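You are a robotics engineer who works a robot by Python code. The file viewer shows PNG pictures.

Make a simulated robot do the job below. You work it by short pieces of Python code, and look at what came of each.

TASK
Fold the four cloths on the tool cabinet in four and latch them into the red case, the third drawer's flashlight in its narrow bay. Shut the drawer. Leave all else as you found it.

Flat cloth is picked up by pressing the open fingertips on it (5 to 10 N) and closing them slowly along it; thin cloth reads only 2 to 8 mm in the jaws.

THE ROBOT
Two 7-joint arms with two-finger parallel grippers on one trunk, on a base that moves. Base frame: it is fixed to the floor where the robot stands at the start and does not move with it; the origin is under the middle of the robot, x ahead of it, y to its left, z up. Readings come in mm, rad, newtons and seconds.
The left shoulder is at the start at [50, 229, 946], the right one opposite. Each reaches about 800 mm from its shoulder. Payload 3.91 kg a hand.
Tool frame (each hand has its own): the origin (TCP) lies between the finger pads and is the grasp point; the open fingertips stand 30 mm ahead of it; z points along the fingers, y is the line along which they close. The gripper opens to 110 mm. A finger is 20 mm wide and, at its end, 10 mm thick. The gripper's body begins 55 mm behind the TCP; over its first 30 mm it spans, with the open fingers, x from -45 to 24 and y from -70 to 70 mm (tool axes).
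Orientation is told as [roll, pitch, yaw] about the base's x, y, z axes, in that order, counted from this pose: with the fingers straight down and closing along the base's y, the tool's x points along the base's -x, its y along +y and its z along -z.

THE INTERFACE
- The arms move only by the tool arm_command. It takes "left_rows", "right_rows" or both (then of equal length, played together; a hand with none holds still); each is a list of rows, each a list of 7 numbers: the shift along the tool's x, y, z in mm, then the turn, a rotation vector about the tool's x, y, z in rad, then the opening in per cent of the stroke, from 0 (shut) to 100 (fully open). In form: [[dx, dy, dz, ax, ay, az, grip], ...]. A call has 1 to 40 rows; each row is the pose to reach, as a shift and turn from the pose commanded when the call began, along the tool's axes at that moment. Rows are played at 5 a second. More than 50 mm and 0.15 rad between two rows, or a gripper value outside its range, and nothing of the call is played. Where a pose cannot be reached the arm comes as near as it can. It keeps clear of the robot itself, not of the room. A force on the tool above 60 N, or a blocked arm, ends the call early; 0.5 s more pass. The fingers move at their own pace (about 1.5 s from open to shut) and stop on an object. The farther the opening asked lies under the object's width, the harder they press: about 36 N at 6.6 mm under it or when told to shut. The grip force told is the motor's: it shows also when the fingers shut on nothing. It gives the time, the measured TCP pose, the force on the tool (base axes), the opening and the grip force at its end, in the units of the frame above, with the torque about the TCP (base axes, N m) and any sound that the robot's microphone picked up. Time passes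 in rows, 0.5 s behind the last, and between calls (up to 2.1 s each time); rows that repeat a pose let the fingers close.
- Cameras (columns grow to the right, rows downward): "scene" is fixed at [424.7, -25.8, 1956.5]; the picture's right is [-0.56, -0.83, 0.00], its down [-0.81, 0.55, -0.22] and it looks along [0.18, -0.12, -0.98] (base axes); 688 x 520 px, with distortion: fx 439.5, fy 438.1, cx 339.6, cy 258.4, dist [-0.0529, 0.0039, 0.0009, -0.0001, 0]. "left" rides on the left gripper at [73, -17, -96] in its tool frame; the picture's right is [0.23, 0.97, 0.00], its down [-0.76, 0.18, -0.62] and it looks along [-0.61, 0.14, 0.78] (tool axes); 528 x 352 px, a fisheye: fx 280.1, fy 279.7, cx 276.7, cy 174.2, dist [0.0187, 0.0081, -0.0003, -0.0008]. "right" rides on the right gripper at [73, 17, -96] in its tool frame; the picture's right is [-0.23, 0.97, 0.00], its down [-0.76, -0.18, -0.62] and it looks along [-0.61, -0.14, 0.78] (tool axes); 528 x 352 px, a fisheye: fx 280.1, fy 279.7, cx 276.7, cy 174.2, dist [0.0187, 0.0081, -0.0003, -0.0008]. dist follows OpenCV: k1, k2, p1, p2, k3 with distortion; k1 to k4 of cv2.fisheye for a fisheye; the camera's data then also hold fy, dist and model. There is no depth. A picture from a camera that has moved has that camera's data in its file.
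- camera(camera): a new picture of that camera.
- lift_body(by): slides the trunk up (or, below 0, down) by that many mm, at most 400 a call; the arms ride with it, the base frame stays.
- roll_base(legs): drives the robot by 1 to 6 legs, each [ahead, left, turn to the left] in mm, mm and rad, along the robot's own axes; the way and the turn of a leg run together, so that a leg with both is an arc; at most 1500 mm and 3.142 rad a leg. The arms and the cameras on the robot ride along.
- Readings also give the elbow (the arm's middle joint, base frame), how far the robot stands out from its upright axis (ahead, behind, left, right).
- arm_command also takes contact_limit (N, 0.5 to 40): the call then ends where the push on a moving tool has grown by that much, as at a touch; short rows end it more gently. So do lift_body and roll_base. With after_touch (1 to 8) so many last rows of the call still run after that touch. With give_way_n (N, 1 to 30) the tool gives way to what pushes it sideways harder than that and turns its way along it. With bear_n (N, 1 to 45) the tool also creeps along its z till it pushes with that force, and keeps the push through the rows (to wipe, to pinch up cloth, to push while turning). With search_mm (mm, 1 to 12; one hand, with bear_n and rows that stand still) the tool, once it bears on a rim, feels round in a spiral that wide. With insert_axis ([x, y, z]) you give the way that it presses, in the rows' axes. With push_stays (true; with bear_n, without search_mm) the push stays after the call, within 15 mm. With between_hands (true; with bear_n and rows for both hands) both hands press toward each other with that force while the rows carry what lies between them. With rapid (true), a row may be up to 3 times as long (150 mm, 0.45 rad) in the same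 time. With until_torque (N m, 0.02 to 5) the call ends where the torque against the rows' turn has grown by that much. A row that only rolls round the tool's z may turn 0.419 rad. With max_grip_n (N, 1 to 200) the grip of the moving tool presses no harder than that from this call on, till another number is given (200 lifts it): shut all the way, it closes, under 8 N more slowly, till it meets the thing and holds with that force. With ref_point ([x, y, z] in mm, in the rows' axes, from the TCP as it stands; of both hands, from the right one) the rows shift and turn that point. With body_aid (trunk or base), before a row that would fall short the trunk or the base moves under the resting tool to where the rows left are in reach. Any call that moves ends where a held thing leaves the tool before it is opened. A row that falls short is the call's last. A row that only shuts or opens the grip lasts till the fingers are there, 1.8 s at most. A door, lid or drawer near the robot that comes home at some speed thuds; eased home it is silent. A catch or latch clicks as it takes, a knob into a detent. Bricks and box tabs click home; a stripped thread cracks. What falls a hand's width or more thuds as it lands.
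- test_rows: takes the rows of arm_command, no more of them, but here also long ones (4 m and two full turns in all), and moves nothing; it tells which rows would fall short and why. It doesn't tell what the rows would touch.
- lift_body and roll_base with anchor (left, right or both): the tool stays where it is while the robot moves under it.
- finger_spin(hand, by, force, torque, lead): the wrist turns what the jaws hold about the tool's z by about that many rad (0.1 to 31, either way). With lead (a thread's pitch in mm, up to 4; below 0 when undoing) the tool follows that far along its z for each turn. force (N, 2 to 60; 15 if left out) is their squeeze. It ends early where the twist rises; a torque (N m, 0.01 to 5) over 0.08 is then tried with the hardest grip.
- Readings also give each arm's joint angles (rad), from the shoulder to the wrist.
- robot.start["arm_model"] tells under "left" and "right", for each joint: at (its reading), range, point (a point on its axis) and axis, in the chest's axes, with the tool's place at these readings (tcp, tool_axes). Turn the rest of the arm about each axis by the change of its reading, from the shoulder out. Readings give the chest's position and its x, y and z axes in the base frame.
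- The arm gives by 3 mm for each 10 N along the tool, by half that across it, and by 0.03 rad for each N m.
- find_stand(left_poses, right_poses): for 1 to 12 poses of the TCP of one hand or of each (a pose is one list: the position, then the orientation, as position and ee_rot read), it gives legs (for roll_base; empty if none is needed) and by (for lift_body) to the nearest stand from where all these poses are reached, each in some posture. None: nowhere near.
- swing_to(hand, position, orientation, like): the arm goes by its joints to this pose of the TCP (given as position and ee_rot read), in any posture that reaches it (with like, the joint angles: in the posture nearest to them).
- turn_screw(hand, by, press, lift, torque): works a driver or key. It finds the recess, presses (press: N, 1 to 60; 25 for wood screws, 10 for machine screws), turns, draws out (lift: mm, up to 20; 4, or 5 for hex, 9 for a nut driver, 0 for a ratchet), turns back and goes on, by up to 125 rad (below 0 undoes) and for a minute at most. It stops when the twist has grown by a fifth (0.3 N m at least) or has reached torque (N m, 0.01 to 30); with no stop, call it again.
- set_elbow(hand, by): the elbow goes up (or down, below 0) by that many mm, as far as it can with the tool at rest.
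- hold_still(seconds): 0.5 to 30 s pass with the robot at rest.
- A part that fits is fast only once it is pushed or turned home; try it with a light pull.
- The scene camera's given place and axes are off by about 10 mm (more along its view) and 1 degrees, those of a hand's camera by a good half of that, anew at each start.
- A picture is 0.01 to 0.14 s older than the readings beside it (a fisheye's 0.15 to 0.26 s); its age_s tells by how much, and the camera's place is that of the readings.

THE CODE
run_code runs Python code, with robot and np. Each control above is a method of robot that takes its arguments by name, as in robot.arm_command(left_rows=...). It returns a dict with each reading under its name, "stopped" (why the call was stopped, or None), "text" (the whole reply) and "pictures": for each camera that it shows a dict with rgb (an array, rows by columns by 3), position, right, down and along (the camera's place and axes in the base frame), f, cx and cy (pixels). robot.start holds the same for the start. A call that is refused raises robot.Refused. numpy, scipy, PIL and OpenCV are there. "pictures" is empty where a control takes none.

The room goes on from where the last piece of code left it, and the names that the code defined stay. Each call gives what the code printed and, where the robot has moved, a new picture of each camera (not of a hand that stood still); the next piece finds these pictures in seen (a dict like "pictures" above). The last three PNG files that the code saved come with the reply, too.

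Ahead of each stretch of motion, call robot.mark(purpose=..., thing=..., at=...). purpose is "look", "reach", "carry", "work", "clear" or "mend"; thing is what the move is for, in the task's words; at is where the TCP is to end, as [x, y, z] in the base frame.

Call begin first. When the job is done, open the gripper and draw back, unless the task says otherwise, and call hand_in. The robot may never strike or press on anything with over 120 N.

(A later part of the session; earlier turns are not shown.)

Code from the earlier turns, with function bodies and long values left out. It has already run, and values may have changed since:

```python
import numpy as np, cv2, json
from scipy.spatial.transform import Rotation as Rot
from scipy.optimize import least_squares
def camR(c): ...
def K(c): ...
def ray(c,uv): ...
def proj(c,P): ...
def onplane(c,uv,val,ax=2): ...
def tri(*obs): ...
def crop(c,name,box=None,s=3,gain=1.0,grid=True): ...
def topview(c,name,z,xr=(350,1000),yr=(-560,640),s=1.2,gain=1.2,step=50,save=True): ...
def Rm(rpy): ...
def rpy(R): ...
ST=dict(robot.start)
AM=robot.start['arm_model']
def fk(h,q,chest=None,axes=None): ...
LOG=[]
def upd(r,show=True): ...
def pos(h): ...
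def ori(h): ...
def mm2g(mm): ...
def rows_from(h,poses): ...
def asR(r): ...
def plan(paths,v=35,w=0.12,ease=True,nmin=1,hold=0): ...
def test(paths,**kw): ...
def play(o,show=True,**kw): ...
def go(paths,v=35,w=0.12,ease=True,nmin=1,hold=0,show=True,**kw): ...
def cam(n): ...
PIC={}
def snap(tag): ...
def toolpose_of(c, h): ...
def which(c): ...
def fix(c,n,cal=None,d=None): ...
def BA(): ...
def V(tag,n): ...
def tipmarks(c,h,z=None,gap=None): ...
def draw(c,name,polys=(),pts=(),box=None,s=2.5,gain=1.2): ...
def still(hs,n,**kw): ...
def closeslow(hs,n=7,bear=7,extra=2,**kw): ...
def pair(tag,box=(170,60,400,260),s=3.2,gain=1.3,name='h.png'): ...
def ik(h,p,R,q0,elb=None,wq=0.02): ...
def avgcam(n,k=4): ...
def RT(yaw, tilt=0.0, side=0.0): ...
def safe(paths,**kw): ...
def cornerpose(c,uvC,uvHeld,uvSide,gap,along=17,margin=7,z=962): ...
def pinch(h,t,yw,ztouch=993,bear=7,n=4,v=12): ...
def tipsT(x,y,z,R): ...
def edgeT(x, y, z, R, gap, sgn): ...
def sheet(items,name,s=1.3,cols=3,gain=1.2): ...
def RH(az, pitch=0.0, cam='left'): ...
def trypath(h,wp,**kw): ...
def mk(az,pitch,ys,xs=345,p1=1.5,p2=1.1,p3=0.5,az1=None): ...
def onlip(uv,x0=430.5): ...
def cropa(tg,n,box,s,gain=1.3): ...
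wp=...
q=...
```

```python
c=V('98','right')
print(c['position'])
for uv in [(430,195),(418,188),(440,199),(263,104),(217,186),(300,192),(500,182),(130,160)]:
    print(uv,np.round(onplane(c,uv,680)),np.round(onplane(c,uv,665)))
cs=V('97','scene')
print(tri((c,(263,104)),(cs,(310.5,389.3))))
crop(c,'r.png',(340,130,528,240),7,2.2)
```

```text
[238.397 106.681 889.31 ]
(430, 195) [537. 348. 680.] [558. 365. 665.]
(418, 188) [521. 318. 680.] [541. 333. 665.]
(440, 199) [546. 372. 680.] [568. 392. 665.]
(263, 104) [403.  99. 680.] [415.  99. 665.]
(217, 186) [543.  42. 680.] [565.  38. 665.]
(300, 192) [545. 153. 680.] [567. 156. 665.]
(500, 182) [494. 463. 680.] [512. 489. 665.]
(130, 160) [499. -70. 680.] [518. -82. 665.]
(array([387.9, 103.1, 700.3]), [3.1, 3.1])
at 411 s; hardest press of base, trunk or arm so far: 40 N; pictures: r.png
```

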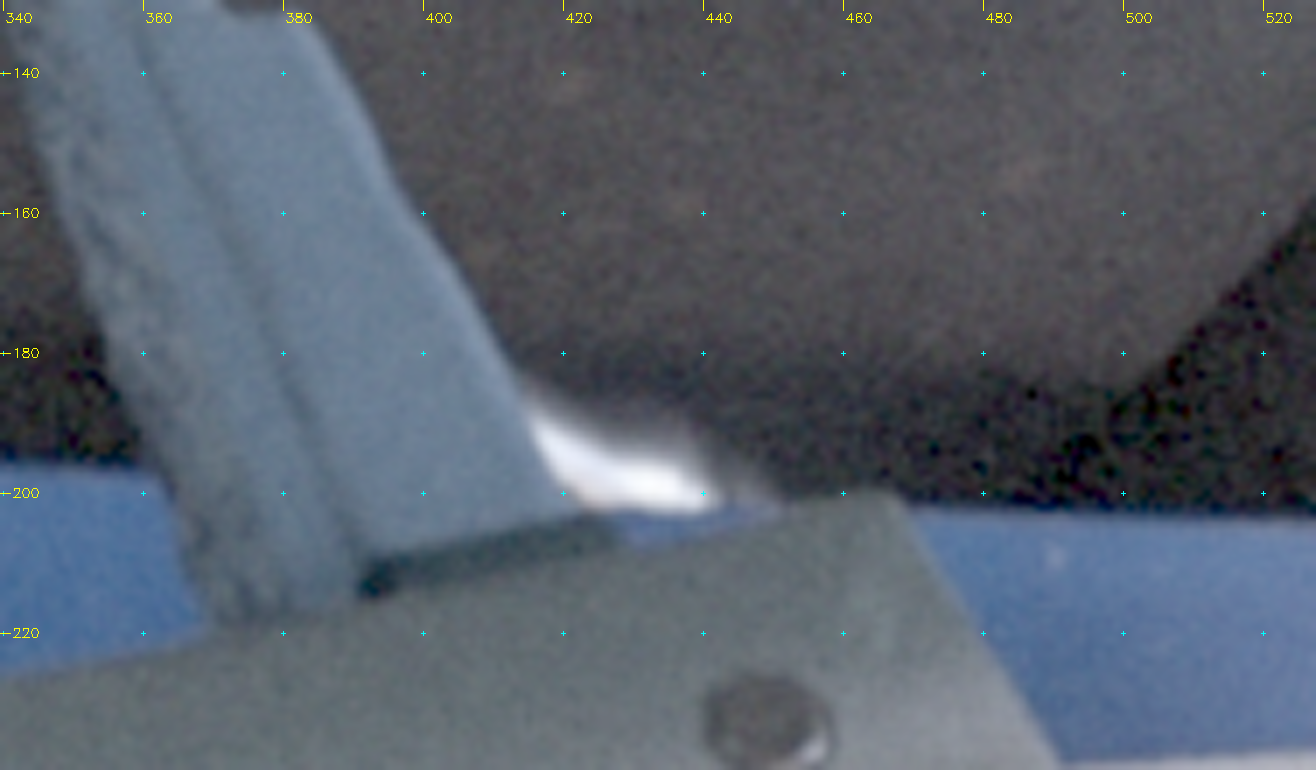

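```python
P=np.array([[180,850,950.]])
L=[]
for tg in PIC:
    for n in('left','right'):
        if n not in PIC[tg]: continue
        try:
            c=V(tg,n)
        except Exception as e: continue
        d=P[0]-c['position']
        if d@np.array(c['along'])<=0.2*np.linalg.norm(d): continue
        uv=proj(c,P)[0]
        if -20<uv[0]<548 and -20<uv[1]<372: L.append((tg,n,np.round(uv),np.round(c['position'])))
for l in L: print(l)
```

```text
('46', 'right', array([ 38., 276.]), array([ 651., -116., 1271.]))
('47', 'right', array([ 18., 296.]), array([ 670., -233., 1192.]))
('48', 'right', array([ 38., 240.]), array([ 664., -353., 1116.]))
at 411 s; hardest press of base, trunk or arm so far: 40 N; pictures: none, as the robot has not moved
```

```python
for tg in('46','47','48'):
    crop(V(tg,'right'),'v%s.png'%tg,(0,150,180,352),6,1.4)
```

```text
at 411 s; hardest press of base, trunk or arm so far: 40 N; pictures: v46.png, v47.png, v48.png
```

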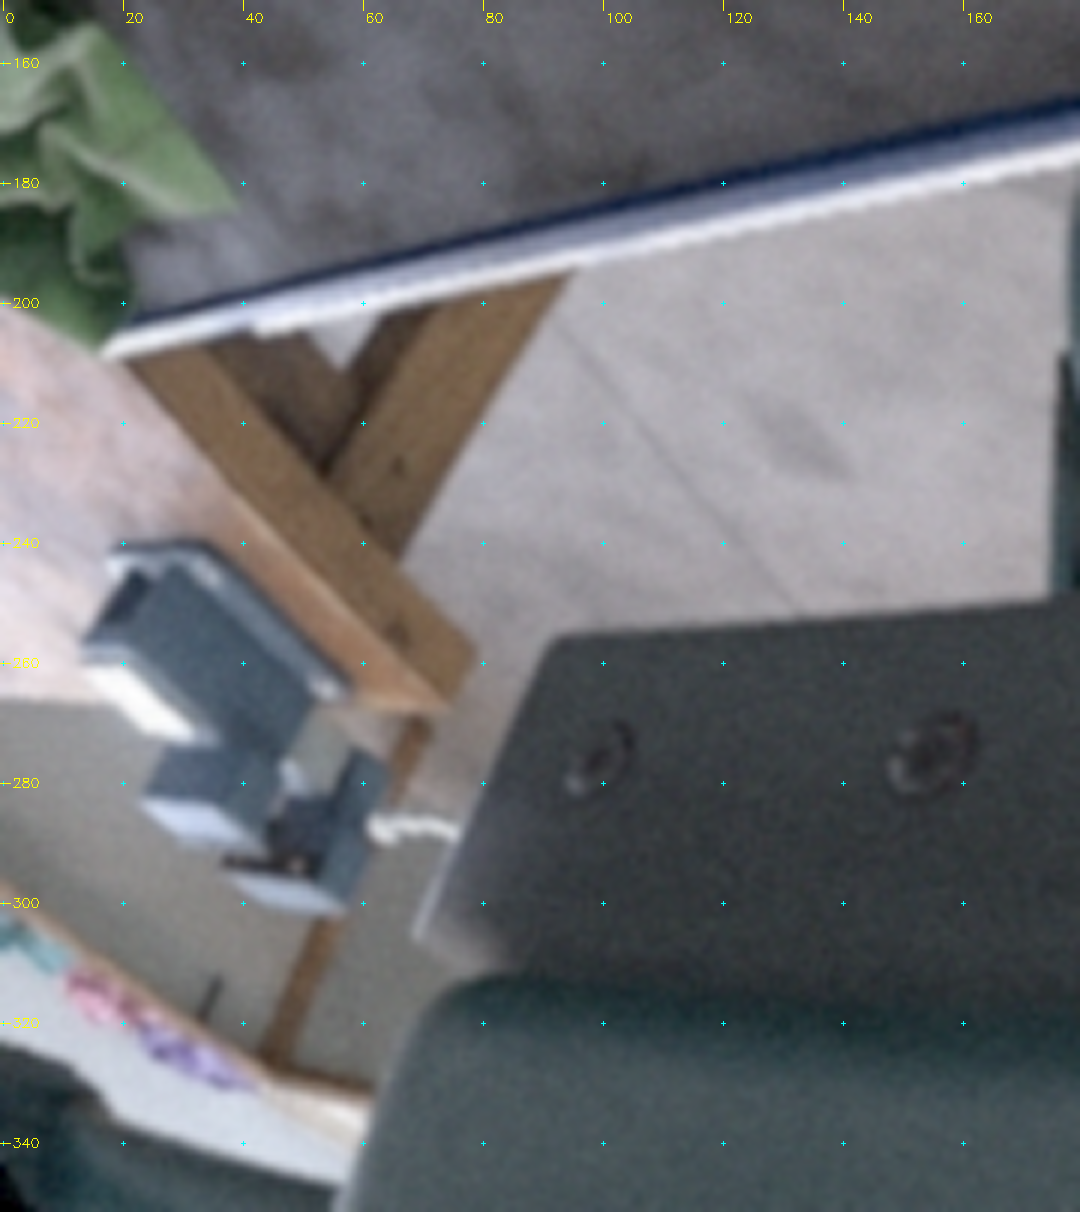

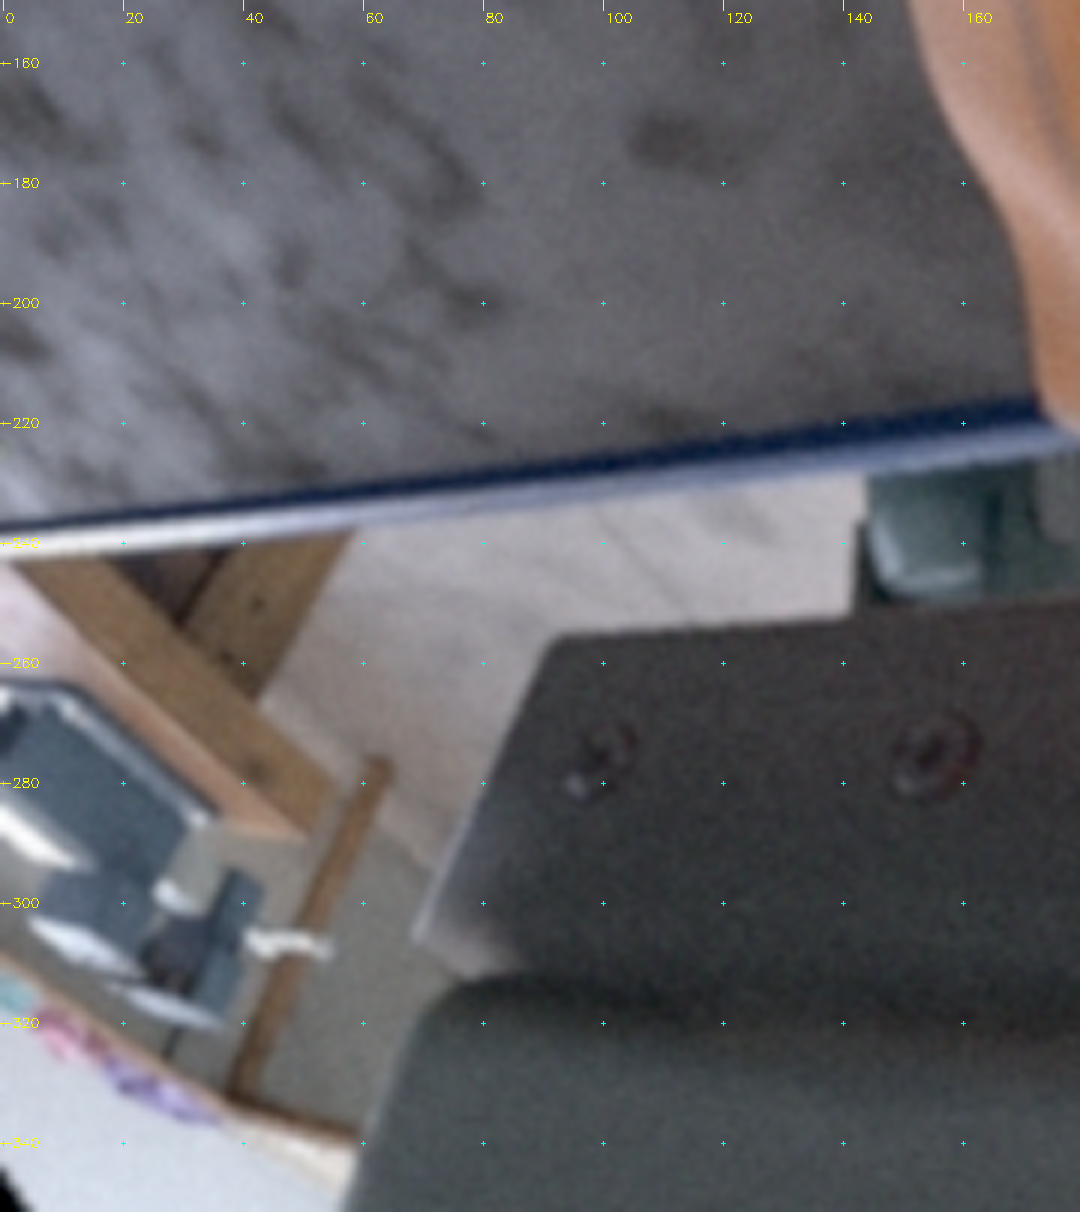

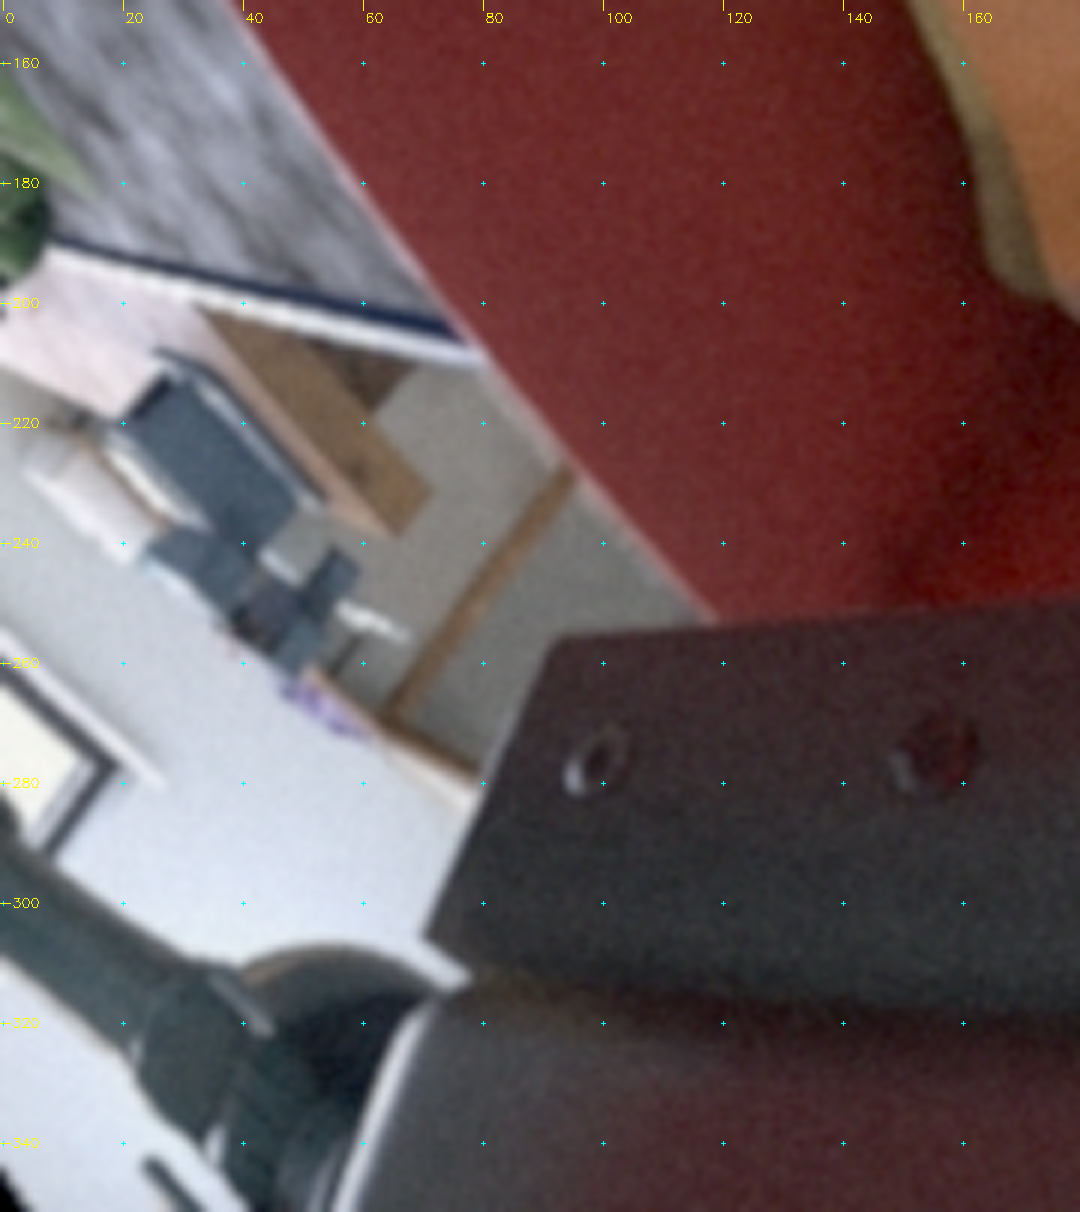

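```python
a,b,d=V('46','right'),V('47','right'),V('48','right')
print('bench corner top',tri((a,(74.5,267.5)),(b,(51,289)),(d,(66,238.5))))
print('bench corner bottom',tri((a,(78.5,258)),(b,(56,280)),(d,(71.5,231))))
print('jaw low near',tri((a,(64,278)),(b,(43,298)),(d,(59,245))))
print('jaw top near',tri((a,(56.5,301)),(b,(36,320)),(d,(49,262))))
print('spindle root',tri((a,(62,287)),(b,(41,306)),(d,(56.5,251))))
print('spindle end',tri((b,(54,307)),(d,(67,255.5))))
print('base corner',tri((a,(58,266)),(b,(36,286)),(d,(53.5,233))))
q=np.array(ST['left_joint angles'])
t,R_,pts=fk('left',q);print(np.round(pts))
```

```text
bench corner top (array([138.1, 722.9, 883. ]), [1.2, 1.1, 2.2])
bench corner bottom (array([138.6, 723.3, 843.6]), [0.9, 3.1, 2.6])
jaw low near (array([106.8, 805.4, 907.1]), [0.2, 1.0, 0.7])
jaw top near (array([ 85.9, 822.8, 990.8]), [1.4, 2.5, 3.6])
spindle root (array([ 85.9, 829.7, 931.2]), [1.9, 1.6, 2.7])
spindle end (array([ 70. , 763.2, 921.9]), [0.4, 0.4])
base corner (array([164.3, 788.7, 892.2]), [3.6, 0.9, 4.1])
[[  59.  315. 1193.]
 [  59.  379. 1193.]
 [  64.  452. 1135.]
 [  71.  610.  985.]
 [  53.  574.  895.]
 [  13.  464.  729.]
 [  66.  451.  729.]]
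at 411 s; hardest press of base, trunk or arm so far: 40 N; pictures: none, as the robot has not moved
```

```python
print(sorted(set(tuple(l['stands out']) for l in LOG if 'stands out' in l),key=lambda a:a[2])[:3])
print(sorted(set(tuple(l['stands out']) for l in LOG if 'stands out' in l),key=lambda a:a[3])[:3])
bx,by_=11.6,149.4
for z in(80,150,220):
  for d in[(200,-200),(240,-240),(270,-270),(300,-300),(360,-360),(270,-100),(340,-100),(100,-270),(100,-340)]:
    r=robot.find_stand(right_poses=[[bx+d[0],by_+d[1],z,0,0,np.pi*0.75]])
    print(z,d,r.get('legs'),r.get('by'))
```

```text
[(490.0, 300.0, 300.0, 570.0), (600.0, 300.0, 360.0, 430.0), (580.0, 300.0, 360.0, 440.0)]
[(590.0, 300.0, 460.0, 300.0), (410.0, 300.0, 590.0, 300.0), (480.0, 300.0, 580.0, 300.0)]
80 (200, -200) [[0.0, 150.0, 0.0]] -400.0
80 (240, -240) [[0.0, 75.0, 0.0], [0.0, 0.0, 0.262]] -400.0
80 (270, -270) [] -400.0
80 (300, -300) None None
80 (360, -360) [[0.0, -225.0, 0.0], [0.0, 0.0, 0.524]] -400.0
80 (270, -100) [[0.0, 150.0, 0.0], [0.0, 0.0, 0.262]] -400.0
80 (340, -100) [[0.0, 75.0, 0.0], [0.0, 0.0, 0.262]] -400.0
80 (100, -270) [[0.0, 75.0, 0.0]] -400.0
80 (100, -340) [] -400.0
150 (200, -200) [[0.0, 150.0, 0.0]] -400.0
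150 (240, -240) [[0.0, 75.0, 0.0], [0.0, 0.0, 0.262]] -400.0
150 (270, -270) [] -400.0
150 (300, -300) [] -400.0
150 (360, -360) [[0.0, -225.0, 0.0], [0.0, 0.0, 0.524]] -400.0
150 (270, -100) [[0.0, 150.0, 0.0], [0.0, 0.0, 0.262]] -400.0
150 (340, -100) [[0.0, 75.0, 0.0], [0.0, 0.0, 0.262]] -400.0
150 (100, -270) [[0.0, 75.0, 0.0]] -400.0
150 (100, -340) [] -400.0
220 (200, -200) [[-75.0, 75.0, 0.0]] -400.0
220 (240, -240) [[0.0, 75.0, 0.0]] -400.0
220 (270, -270) [] -400.0
220 (300, -300) [] -400.0
220 (360, -360) [[0.0, -75.0, 0.0]] -400.0
220 (270, -100) [[-75.0, 75.0, 0.0]] -400.0
220 (340, -100) [[0.0, 75.0, 0.0]] -400.0
220 (100, -270) [[0.0, 75.0, 0.0]] -400.0
220 (100, -340) [] -400.0
at 411 s; hardest press of base, trunk or arm so far: 40 N; pictures: scene
```

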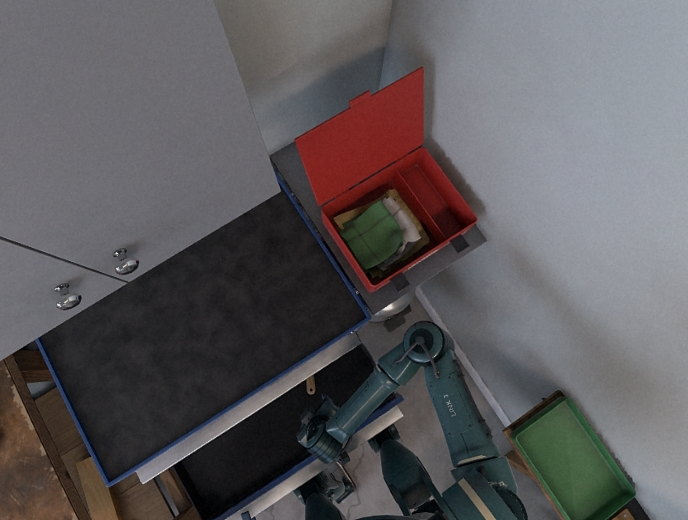

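```python
def fkb(h,q,base,cz):
    hd=base[2];A=Rot.from_euler('z',hd).as_matrix()
    return fk(h,q,chest=[base[0]-1.5,base[1],cz],axes=A.T)
def ikb(h,p,R,q0,base,cz,wq=0.02):
    rg=np.array(AM[h]['range']);R=asR(R)
    def f(q):
        t,Rt,pts=fkb(h,q,base,cz)
        return np.concatenate([(t-p),200*Rot.from_matrix(R.T@Rt).as_rotvec(),wq*10*(q-q0)])
    s=least_squares(f,np.clip(q0,rg[:,0]+.021,rg[:,1]-.021),bounds=(rg[:,0]+.02,rg[:,1]-.02))
    t,Rt,pts=fkb(h,s.x,base,cz)
    return s.x,np.linalg.norm(t-p)+200*np.linalg.norm(Rot.from_matrix(R.T@Rt).as_rotvec()),pts
def dbox(P,lo,hi): return np.linalg.norm(np.maximum(0,np.maximum(np.array(lo)-P,P-np.array(hi))),axis=1).min()
def clearL(pts):
    s=np.linspace(0,1,15)[:,None]
    P=np.vstack([pts[1]+s*(pts[3]-pts[1]),pts[3]+s*(pts[5]-pts[3])])
    return round(dbox(P,(138,715,840),(1000,1400,885))),round(dbox(P,(85,785,885),(330,900,1000))),round(dbox(P,(62,755,910),(90,900,940)))
def relpose(p,R,base):
    # pose that stands to the present base as (p,R) would to 'base'
    b0=ST['robot x, y, heading'];Q=Rot.from_euler('z',b0[2]-base[2]).as_matrix()
    pp=Q@(np.array(p,float)-[base[0],base[1],0])+[b0[0],b0[1],0]
    return pp,Q@R
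def rpy_of(R): return list(Rot.from_matrix(R@Rm([0,0,0]).T).as_euler('xyz'))
print(np.round(rpy_of(ori('left')),3))
b0=np.array(ST['robot x, y, heading'])
for az,yl,b1 in[(-0.65,485,(-140,300,0.0)),(-0.65,485,(-140,300,0.25)),(-0.85,485,(-140,300,0.25)),(-0.5,490,(-150,295,0.0))]:
    q=np.array(ST['left_joint angles']);print('--',az,yl,b1)
    for s in np.linspace(0,1,6)[1:]:
        q,e,pts=ikb('left',np.array([197+s*6,418+s*(yl-418),729]),RH(-0.25+s*(az+0.25)),q,b0,1194)
    print(np.round(pts[[3,5]]).tolist(),round(e,1),clearL(pts))
    for s in np.linspace(0,1,7)[1:]:
        q,e,pts=ikb('left',np.array([203,yl,729]),RH(az),q,b0+s*(np.array(b1)-b0),1194)
        print('  roll',round(s,2),np.round(pts[3]),round(e,1),clearL(pts))
    for s in np.linspace(0,1,5)[1:]:
        q,e,pts=ikb('left',np.array([203-135*s,yl+3*s,729]),RH(az),q,b1,1194)
        print('  pull',round(s,2),np.round(pts[3]),round(e,1),clearL(pts),np.round(q,2))
    pp,RR=relpose([68,yl+3,729],RH(az),b1)
    r=robot.find_stand(left_poses=[list(pp)+rpy_of(RR)]);print('  stand',r.get('legs'),r.get('by'))
```

```text
[ 1.576 -0.002 -1.817]
-- -0.65 485 (-140, 300, 0.0)
[[92.0, 637.0, 1025.0], [52.0, 600.0, 729.0]] 0.0 (114, 150, 128)
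  roll 0.17 [  77.  659. 1023.] 0.0 (109, 128, 110)
  roll 0.33 [  62.  680. 1019.] 0.0 (107, 109, 94)
  roll 0.5 [  47.  698. 1013.] 0.0 (106, 95, 79)
  roll 0.67 [  34.  715. 1006.] 0.0 (108, 87, 68)
  roll 0.83 [ 21. 729. 999.] 0.0 (112, 85, 61)
  roll 1.0 [  8. 742. 991.] 0.0 (116, 88, 60)
  pull 0.25 [ -5. 747. 990.] 0.0 (137, 98, 71) [ 0.43  0.84 -1.87  1.45 -1.88 -1.18  1.13]
  pull 0.5 [-18. 751. 990.] 0.0 (157, 109, 85) [ 0.37  0.86 -1.89  1.48 -1.89 -1.24  1.08]
  pull 0.75 [-31. 754. 988.] 0.0 (177, 120, 99) [ 0.32  0.87 -1.91  1.51 -1.91 -1.29  1.04]
  pull 1.0 [-44. 754. 986.] 0.0 (195, 132, 113) [ 0.26  0.87 -1.92  1.51 -1.93 -1.34  0.99]
  stand [] -100.0
-- -0.65 485 (-140, 300, 0.25)
[[92.0, 637.0, 1025.0], [52.0, 600.0, 729.0]] 0.0 (114, 150, 128)
  roll 0.17 [  64.  662. 1023.] 0.0 (113, 127, 108)
  roll 0.33 [  37.  683. 1017.] 0.0 (117, 114, 94)
  roll 0.5 [  12.  701. 1009.] 0.0 (123, 112, 87)
  roll 0.67 [-11. 716. 999.] 0.0 (131, 119, 87)
  roll 0.83 [-32. 727. 988.] 0.0 (136, 130, 94)
  roll 1.0 [-50. 734. 978.] 0.0 (142, 139, 102)
  pull 0.25 [-68. 743. 979.] 0.0 (165, 153, 118) [ 0.57  0.69 -1.91  1.36 -2.01 -1.    1.26]
  pull 0.5 [-85. 751. 981.] 0.0 (190, 169, 136) [ 0.53  0.73 -1.92  1.42 -2.02 -1.04  1.21]
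  pull 0.75 [-101.  756.  982.] 0.0 (215, 186, 154) [ 0.48  0.77 -1.94  1.46 -2.03 -1.08  1.16]
  pull 1.0 [-116.  760.  983.] 0.0 (240, 202, 174) [ 0.43  0.8  -1.96  1.49 -2.05 -1.12  1.12]
  stand [] -100.0
-- -0.85 485 (-140, 300, 0.25)
[[105.0, 637.0, 1028.0], [78.0, 628.0, 729.0]] 0.0 (94, 148, 121)
  roll 0.17 [  77.  662. 1028.] 0.0 (92, 125, 102)
  roll 0.33 [  52.  684. 1023.] 0.0 (94, 109, 86)
  roll 0.5 [  28.  702. 1016.] 0.0 (99, 102, 74)
  roll 0.67 [   6.  717. 1007.] 0.0 (103, 105, 71)
  roll 0.83 [-13. 728. 998.] 0.0 (107, 111, 74)
  roll 1.0 [-31. 734. 988.] 0.0 (112, 117, 80)
  pull 0.25 [-49. 746. 990.] 0.0 (136, 129, 94) [ 0.67  0.68 -1.98  1.28 -2.22 -1.01  1.48]
  pull 0.5 [-66. 754. 991.] 0.0 (161, 145, 111) [ 0.62  0.73 -1.99  1.35 -2.22 -1.03  1.41]
  pull 0.75 [-83. 761. 993.] 0.0 (187, 163, 131) [ 0.58  0.77 -2.01  1.41 -2.23 -1.05  1.35]
  pull 1.0 [-99. 766. 994.] 0.0 (214, 181, 151) [ 0.53  0.81 -2.02  1.45 -2.24 -1.08  1.3 ]
  stand [] 0.0
-- -0.5 490 (-150, 295, 0.0)
[[83.0, 636.0, 1021.0], [36.0, 581.0, 729.0]] 0.0 (126, 151, 132)
  roll 0.17 [  67.  657. 1018.] 0.0 (122, 131, 115)
  roll 0.33 [  50.  676. 1014.] 0.0 (121, 115, 99)
  roll 0.5 [  35.  694. 1008.] 0.0 (122, 105, 87)
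  roll 0.67 [  20.  709. 1001.] 0.0 (125, 100, 79)
  roll 0.83 [  5. 722. 993.] 0.0 (130, 101, 76)
  roll 1.0 [ -8. 733. 984.] 0.0 (136, 107, 78)
  pull 0.25 [-22. 739. 984.] 0.0 (155, 116, 89) [ 0.39  0.83 -1.82  1.47 -1.75 -1.23  1.04]
  pull 0.5 [-35. 743. 984.] 0.0 (174, 127, 103) [ 0.33  0.84 -1.84  1.5  -1.77 -1.29  1.  ]
  pull 0.75 [-48. 745. 982.] 0.0 (193, 139, 115) [ 0.28  0.85 -1.86  1.52 -1.79 -1.35  0.97]
  pull 1.0 [-60. 745. 980.] 0.0 (211, 151, 129) [ 0.22  0.85 -1.88  1.52 -1.82 -1.41  0.94]
  stand [] -100.0
at 411 s; hardest press of base, trunk or arm so far: 40 N; pictures: scene
```

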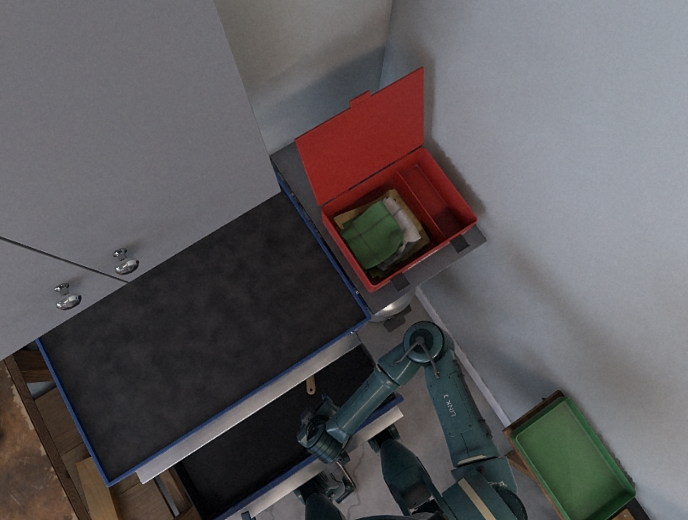

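```python
wp=[((352,285,778),RT(0.3,0.5),mm2g(85))]
print(trypath('right',wp,v=35))
q,e,er,pts=ik('right',np.array(wp[0][0]),wp[0][1],np.array(ST['right_joint angles']));print(np.round(q,2),round(e,1),np.round(pts[[3,5]]))
robot.mark(purpose='reach',thing="third drawer's flashlight",at=[352,285,778])
safe({'right':wp},v=35,w=0.1)
snap('99')
crop(V('99','right'),'r.png',None,2.6,1.8)
```

```text
(7, 'every row is in reach')
[ 1.07 -0.22 -1.96  1.45 -2.53  1.43 -1.5 ] 0.0 [[ 319.    6. 1042.]
 [ 261.  285.  945.]]
t 412.7 stop=None
 l p[197.1, 418.1, 729.3] r[1.574, -0.002, -1.817] F[3.3, -1.0, 1.1] gap 23.8 gf 35.9 elb [71.0, 609.9, 984.9]
 r p[352.2, 285.3, 778.8] r[-0.159, -0.478, 0.342] F[0.0, 0.3, 1.2] gap 85.4 gf 0.0 elb [320.1, 7.0, 1045.1]
  >> right joints allow a turn about the tool's z of: [4.712, -1.745] | hardest press of base, trunk or arm so far: 40 N
at 413 s; hardest press of base, trunk or arm so far: 40 N; pictures: scene, right, r.png
```

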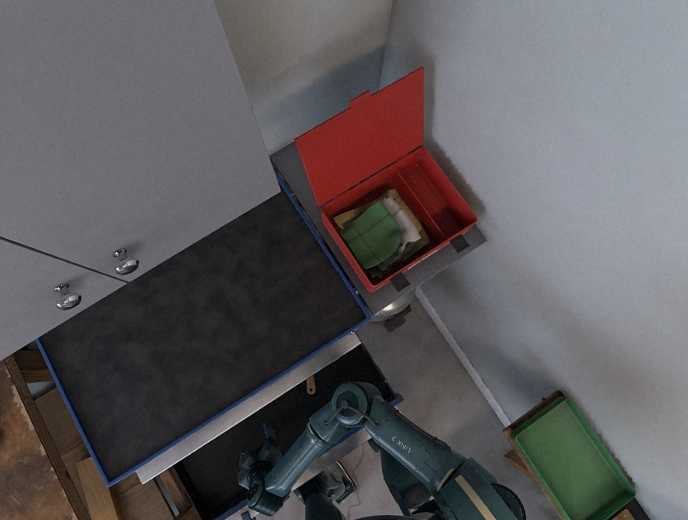

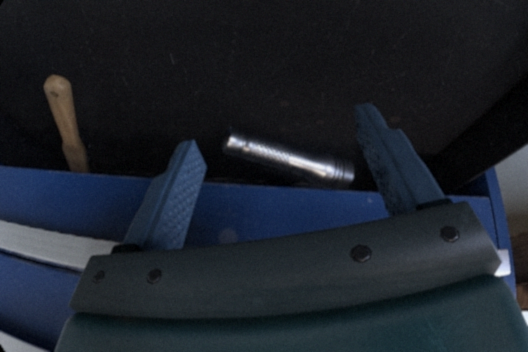

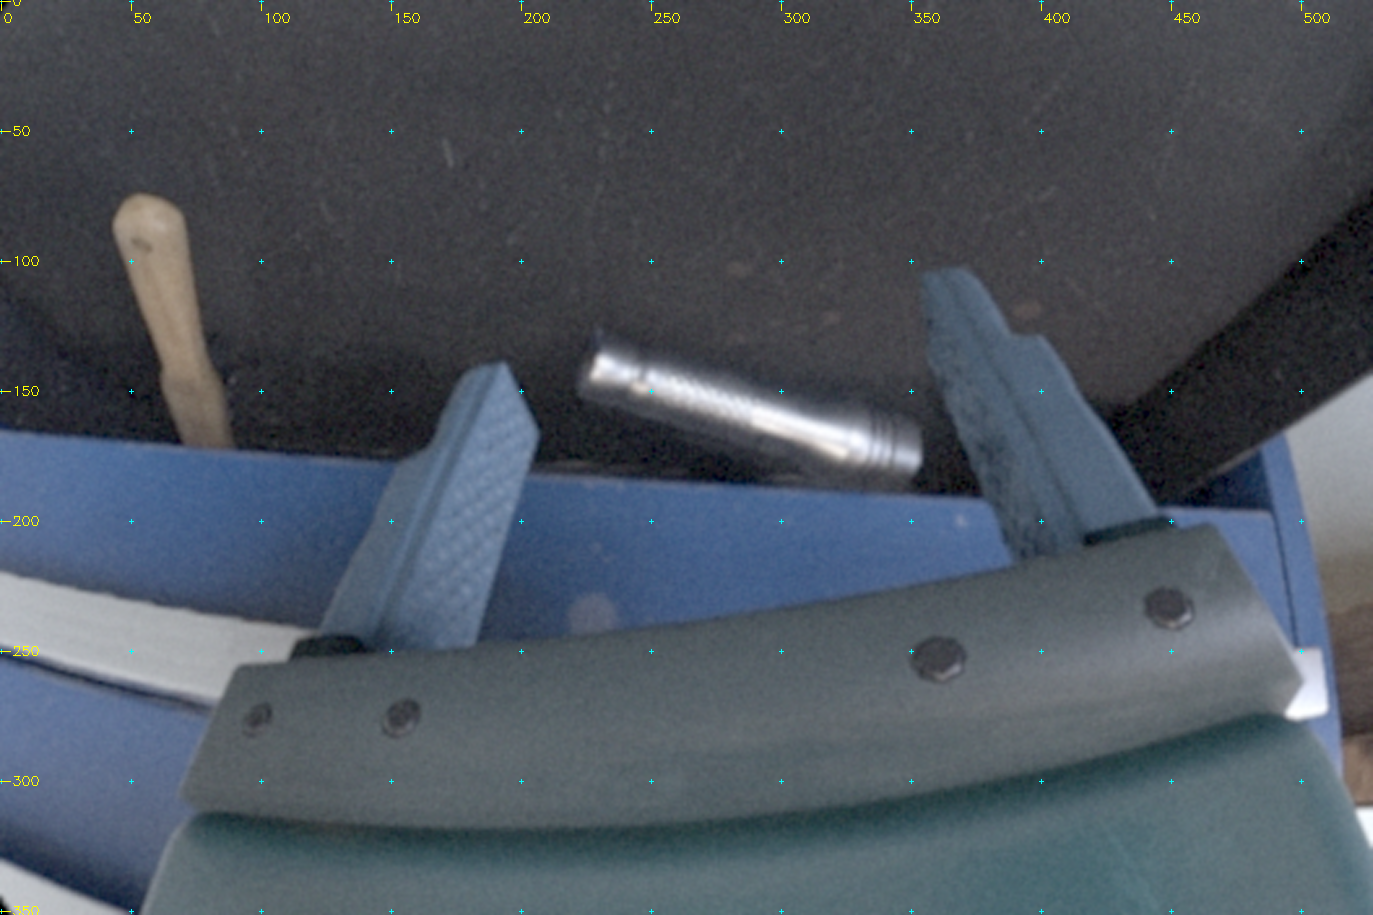

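```python
c1,c2=V('98','right'),V('99','right')
crop(c2,'r.png',(200,110,380,200),7,2.2)
print('hole',tri((c1,(263,104)),(c2,(54,93.5))),tri((c1,(263,104)),(c2,(54,93.5)),(V('97','scene'),(310.5,389.3))))
print('scratch',tri((c1,(362,95)),(c2,(172,58))))
print('head',tri((c1,(441,200)),(c2,(352,170))))
for z in(680,690,700):
    print(z,[np.round(onplane(c2,uv,z)).tolist() for uv in[(226,140),(353,174),(230,126),(222,152),(342,158),(335,185)]])
for z in (665,675,685): print(z,[np.round(onplane(c2,uv,z)).tolist() for uv in[(428,157),(528,72),(230,180),(300,184)]],[np.round(onplane(c1,uv,z)).tolist() for uv in[(500,182),(528,158),(130,160),(68,0)]])
for uv in[(100,173),(250,184),(350,190),(488,196)]: print(np.round(onplane(c2,uv,455,0)),np.round(onplane(c2,uv,465,0)))
for uv in[(100,176),(250,189),(350,195),(500,203)]: print(np.round(onplane(c1,uv,455,0)),np.round(onplane(c1,uv,465,0)))
```

```text
hole (array([388.5, 100.6, 701.9]), [2.2, 2.2]) (array([387.6, 103. , 703.5]), [3.7, 1.5, 3.0])
scratch (array([397.4, 198.3, 660.7]), [1.9, 1.9])
head (array([573.5, 398.1, 667.8]), [4.2, 4.2])
680 [[501.0, 238.0, 680.0], [569.0, 399.0, 680.0], [473.0, 244.0, 680.0], [530.0, 230.0, 680.0], [525.0, 371.0, 680.0], [613.0, 385.0, 680.0]]
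690 [[483.0, 241.0, 690.0], [547.0, 391.0, 690.0], [457.0, 247.0, 690.0], [510.0, 234.0, 690.0], [506.0, 365.0, 690.0], [587.0, 378.0, 690.0]]
700 [[466.0, 244.0, 700.0], [524.0, 383.0, 700.0], [441.0, 250.0, 700.0], [491.0, 237.0, 700.0], [486.0, 359.0, 700.0], [562.0, 371.0, 700.0]]
665 [[530.0, 496.0, 665.0], [351.0, 508.0, 665.0], [656.0, 227.0, 665.0], [655.0, 339.0, 665.0]] [[512.0, 489.0, 665.0], [449.0, 502.0, 665.0], [518.0, -82.0, 665.0], [294.0, -82.0, 665.0]]
675 [[512.0, 483.0, 675.0], [344.0, 494.0, 675.0], [631.0, 230.0, 675.0], [629.0, 335.0, 675.0]] [[500.0, 472.0, 675.0], [439.0, 484.0, 675.0], [505.0, -74.0, 675.0], [291.0, -74.0, 675.0]]
685 [[495.0, 470.0, 685.0], [337.0, 480.0, 685.0], [605.0, 233.0, 685.0], [604.0, 332.0, 685.0]] [[488.0, 455.0, 685.0], [430.0, 467.0, 685.0], [493.0, -66.0, 685.0], [289.0, -65.0, 685.0]]
[455. 130. 745.] [465. 123. 742.]
[455. 270. 746.] [465. 269. 742.]
[455. 354. 746.] [465. 358. 742.]
[455. 514. 746.] [465. 525. 742.]
[455. -68. 739.] [465. -76. 732.]
[455.  92. 742.] [465.  92. 735.]
[455. 189. 742.] [465. 192. 735.]
[455. 390. 745.] [465. 403. 738.]
at 413 s; hardest press of base, trunk or arm so far: 40 N; pictures: r.png
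```

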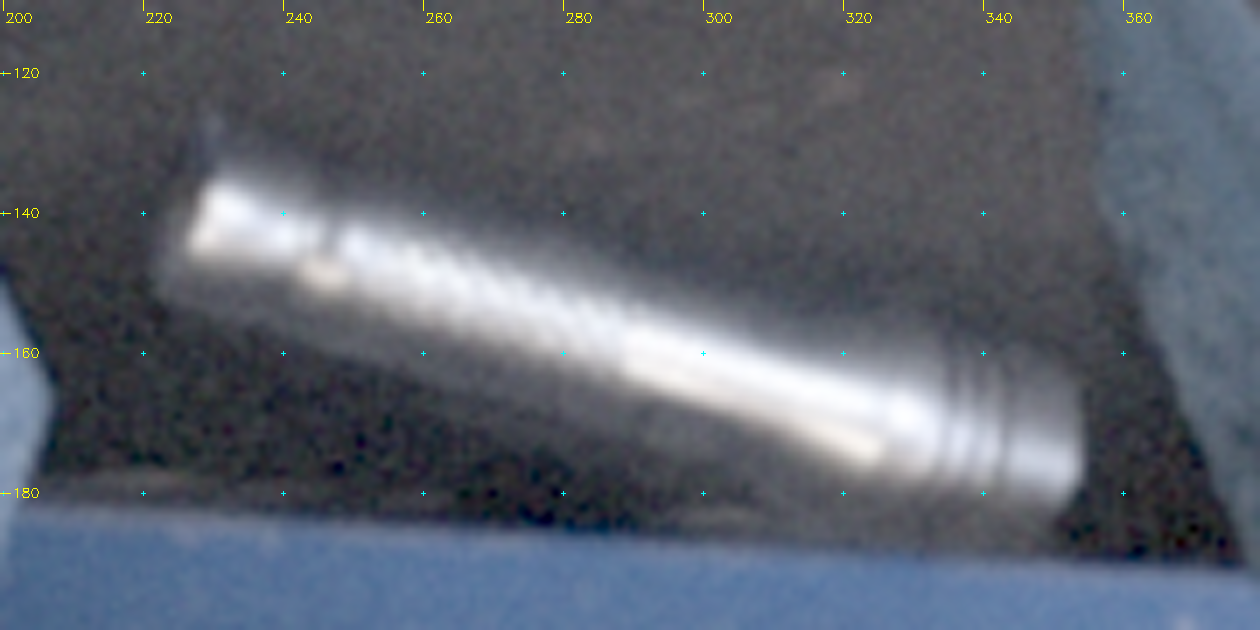

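```python
b0=np.array(ST['robot x, y, heading'])
def probe(ang,rad,z=700):
    p=np.array([b0[0]+rad*np.cos(ang),b0[1]+rad*np.sin(ang),z]);
    p1=np.array([b0[0]+360*np.cos(ang),b0[1]+360*np.sin(ang),z])
    R=RT(ang-np.pi/2+0.0)   # closing line radial
    rows=rows_from('right',[(p1,R,100),(p,R,100)])
    return robot.test_rows(right_rows=rows)['text']
for ang in(0,-0.4,-0.8,-1.2):
    for rad in (150,):
        print(ang,rad,probe(ang,rad)[:420])
```

```text
0 150 right hand would fall short: row 2 (row 2: the arm would meet the robot's body; short by 70.0 mm and 0.0 rad; no clear posture reaches the last pose from here; it does with the base -71.0 mm ahead and 71.0 to the left; with body_aid the robot looks for a place from which the rows are in reach)
-0.4 150 right hand would fall short: row 2 (row 2: the arm would meet the robot's body; short by 88.0 mm and 0.0 rad; no clear posture reaches the last pose from here; it does with the base -100.0 mm ahead and 0.0 to the left; with body_aid the robot looks for a place from which the rows are in reach)
-0.8 150 right hand would fall short: row 2 (row 2: the arm would meet the robot's body; short by 151.0 mm and 0.0 rad; no clear posture reaches the last pose from here; it does with the base 141.0 mm ahead and 141.0 to the left; with body_aid the robot looks for a place from which the rows are in reach)
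-1.2 150 right hand would fall short: row 1, 2 (row 1: the arm would meet the robot's body; short by 232.0 mm and 1.379 rad; no clear posture reaches the last pose from here; it does with the base 141.0 mm ahead and 141.0 to the left; with body_aid the robot looks for a place from which the rows are in reach)
at 413 s; hardest press of base, trunk or arm so far: 40 N; pictures: scene
```

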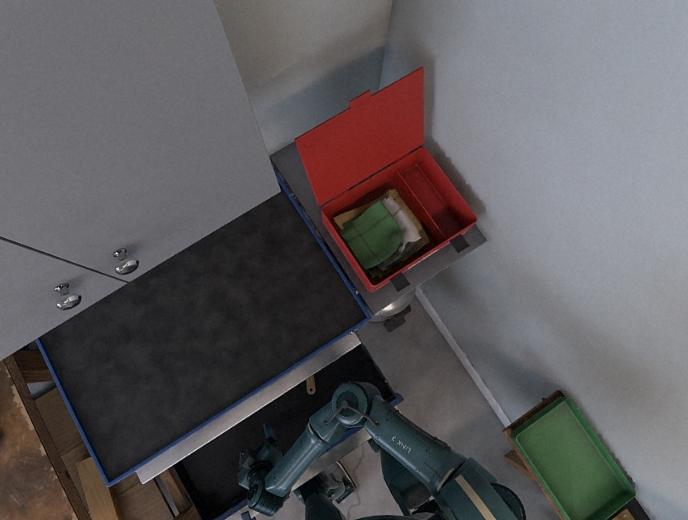

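```python
az,yl,b1=-0.7,490,(-168,310,0.2)
q=np.array(ST['left_joint angles']);qr=np.array(ST['right_joint angles'])
for s in np.linspace(0,1,6)[1:]:
    q,e,pts=ikb('left',np.array([197+s*6,418+s*(yl-418),729]),RH(-0.25+s*(az+0.25)),q,b0,1194)
print(np.round(pts[[3,5]]).tolist(),round(e,1),clearL(pts))
for s in np.linspace(0,1,7)[1:]:
    bb=b0+s*(np.array(b1)-b0)
    q,e,pts=ikb('left',np.array([203,yl,729]),RH(az),q,bb,1194)
    qr,e2,p2=ikb('right',pos('right'),ori('right'),qr,bb,1194)
    print('  roll',round(s,2),np.round(pts[3]),round(e,1),clearL(pts),np.round(p2[3]),round(e2,1),round(np.linalg.norm(pts[5]-pts[1])))
for s in np.linspace(0,1,5)[1:]:
    q,e,pts=ikb('left',np.array([203-155*s,yl+4*s,729]),RH(az),q,b1,1194)
    pp,RR=relpose([203-155*s,yl+4*s,729],RH(az),b1)
    r=robot.find_stand(left_poses=[list(pp)+rpy_of(RR)])
    print('  pull',round(s,2),np.round(pts[3]),round(e,1),clearL(pts),r.get('legs'),r.get('by'),robot.test_rows(left_rows=rows_from('left',[(pp,RR,0)]))['text'][:200])
```

```text
[[95.0, 638.0, 1026.0], [58.0, 612.0, 729.0]] 0.0 (107, 149, 125)
  roll 0.17 [  66.  664. 1025.] 0.0 (106, 125, 105) [ 310.    8. 1053.] 0.0 510
  roll 0.33 [  39.  686. 1020.] 0.0 (110, 111, 88) [ 296.   10. 1062.] 0.0 503
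  roll 0.5 [  14.  705. 1012.] 0.0 (117, 108, 81) [ 279.   12. 1071.] 0.0 501
  roll 0.67 [  -9.  720. 1002.] 0.0 (123, 115, 81) [ 260.   16. 1081.] 0.0 503
  roll 0.83 [-30. 731. 991.] 0.0 (128, 125, 88) [ 238.   22. 1091.] 0.0 510
  roll 1.0 [-49. 738. 981.] 0.0 (133, 133, 96) [ 214.   31. 1100.] 0.0 520
  pull 0.25 [-69. 750. 982.] 0.0 (161, 149, 115) [] -100.0 every row is in reach
  pull 0.5 [-88. 759. 984.] 0.0 (190, 168, 135) [] 0.0 every row is in reach
  pull 0.75 [-106.  766.  985.] 0.0 (219, 188, 158) [] 0.0 left hand would fall short: row 1 (row 1: the arm would meet the robot's body; short by 97.0 mm and 0.367 rad; another posture of the arm reaches the last pose; with body_aid the robot looks for a pla
  pull 1.0 [-123.  771.  986.] 0.0 (249, 208, 180) [] -100.0 left hand would fall short: row 1 (row 1: the arm would meet the robot's body; short by 74.0 mm and 0.332 rad; the last pose is in reach with the trunk moved by -100.0 mm; with body_aid the robot look
at 413 s; hardest press of base, trunk or arm so far: 40 N; pictures: scene
```

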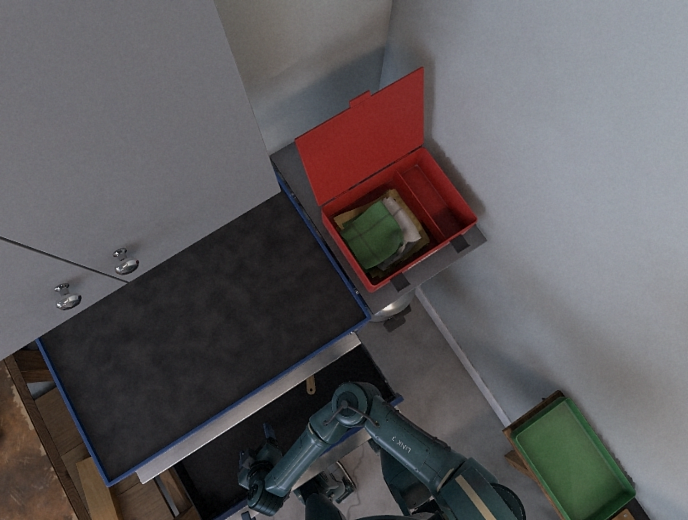

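```python
robot.mark(purpose='reach',thing='third drawer (left end of its pull, to open it fully)',at=[203,490,729])
g=mm2g(36)
p0=pos('left');R_l=ori('left')
path=[(p0,R_l,g),(p0+[-1,3,0],R_l,g)]
for s in (0.2,0.45,0.7,0.9,1.0):
    path.append((np.array([197+s*6,418+s*72,729.3]),RH(-0.25-0.45*s),g))
path+=[(path[-1][0],path[-1][1],0)]*3
print(robot.test_rows(left_rows=rows_from('left',path))['text'][:200])
r=play({'left':path})
snap('100')
```

```text
every row is in reach
t 416.0 stop=None
 l p[200.9, 490.0, 729.7] r[1.576, -0.004, -2.276] F[-1.4, -0.3, 1.3] gap 23.8 gf 35.9 elb [92.0, 639.0, 1026.0]
 r p[351.8, 285.4, 779.0] r[-0.159, -0.478, 0.342] F[0.0, 0.2, 1.1] gap 85.4 gf 0.2 elb [320.1, 7.0, 1045.1]
  >> left joints allow a turn about the tool's z of: [4.538, -1.571] | hardest press of base, trunk or arm so far: 40 N
at 416 s; hardest press of base, trunk or arm so far: 40 N; pictures: scene, left
```

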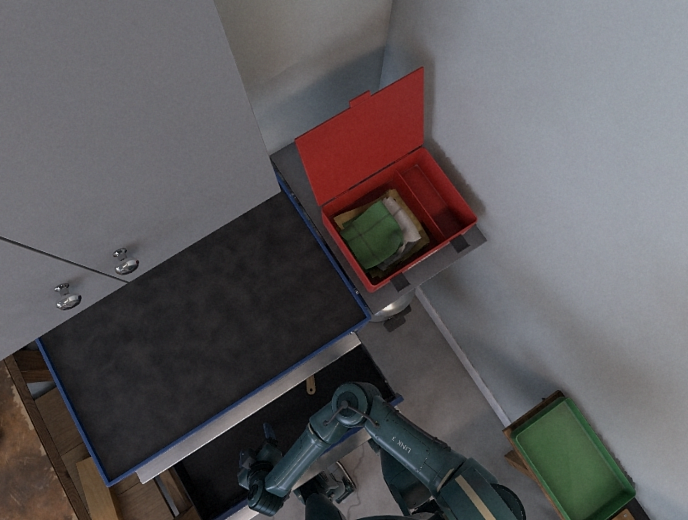

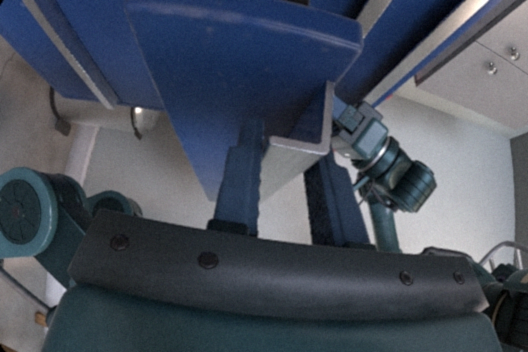

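```python
robot.mark(purpose='work',thing='third drawer (step back to give it room)',at=[201,490,729])
r=upd(robot.roll_base(legs=[[-69,89,0.15]],anchor='both'))
print(ST['robot x, y, heading'])
t_,R_,pts=fk('left',np.array(ST['left_joint angles']));print(clearL(pts))
```

```text
t 418.8 stop=None
 l p[201.4, 489.9, 729.7] r[1.574, -0.002, -2.276] F[-1.2, 1.7, 1.3] gap 23.8 gf 36.4 elb [6.1, 709.9, 1008.8]
 r p[351.2, 285.0, 779.3] r[-0.16, -0.482, 0.335] F[-0.1, 0.4, 0.9] gap 85.4 gf 0.0 elb [303.0, 15.2, 1071.0]
  >> hardest press of base, trunk or arm so far: 40 N
[-68.8, 232.0, 0.152]
(119, 109, 80)
at 419 s; hardest press of base, trunk or arm so far: 40 N; pictures: scene
```

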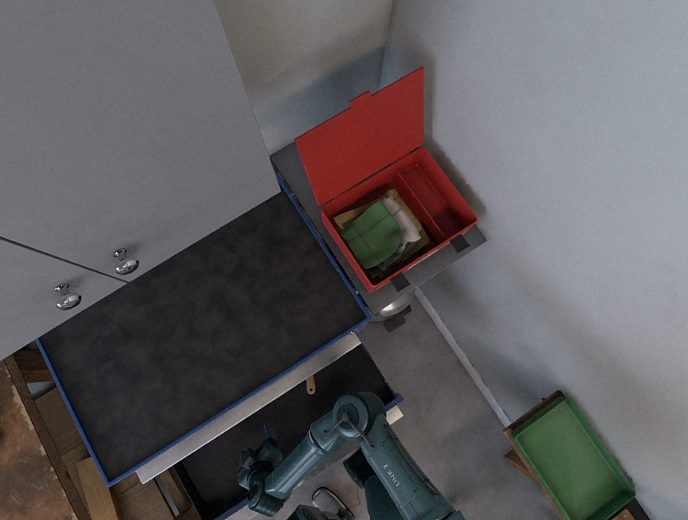

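```python
r=upd(robot.roll_base(legs=[[-94,88,0.0]],anchor='both'))
print(ST['robot x, y, heading'])
t_,R_,pts=fk('left',np.array(ST['left_joint angles']));print(clearL(pts))
dpull=np.array([-1,0.027,0]);dpull/=np.linalg.norm(dpull)
print(trypath('left',[(pos('left')+150*dpull,None,0)],v=10))
snap('101')
crop(V('101','right'),'r.png',None,2.0,1.8)
```

```text
t 422.0 stop=None
 l p[201.4, 489.7, 729.8] r[1.578, -0.002, -2.278] F[1.6, -1.4, 1.2] gap 23.8 gf 36.7 elb [-46.0, 738.0, 982.0]
 r p[350.6, 285.5, 778.9] r[-0.159, -0.48, 0.337] F[0.2, 0.4, 0.8] gap 85.4 gf 0.1 elb [201.1, 33.0, 1098.1]
  >> hardest press of base, trunk or arm so far: 40 N
[-172.9, 305.9, 0.151]
(132, 131, 94)
(17, "left hand would fall short: row 16, 17 (row 16: the arm would meet the robot's body; short by 4.0 mm and 0.0 rad; the last pose is in reach with the trunk moved by -100.0 mm; with body_aid the robot looks for a place from which the rows are in reach)")
at 422 s; hardest press of base, trunk or arm so far: 40 N; pictures: scene, r.png
```

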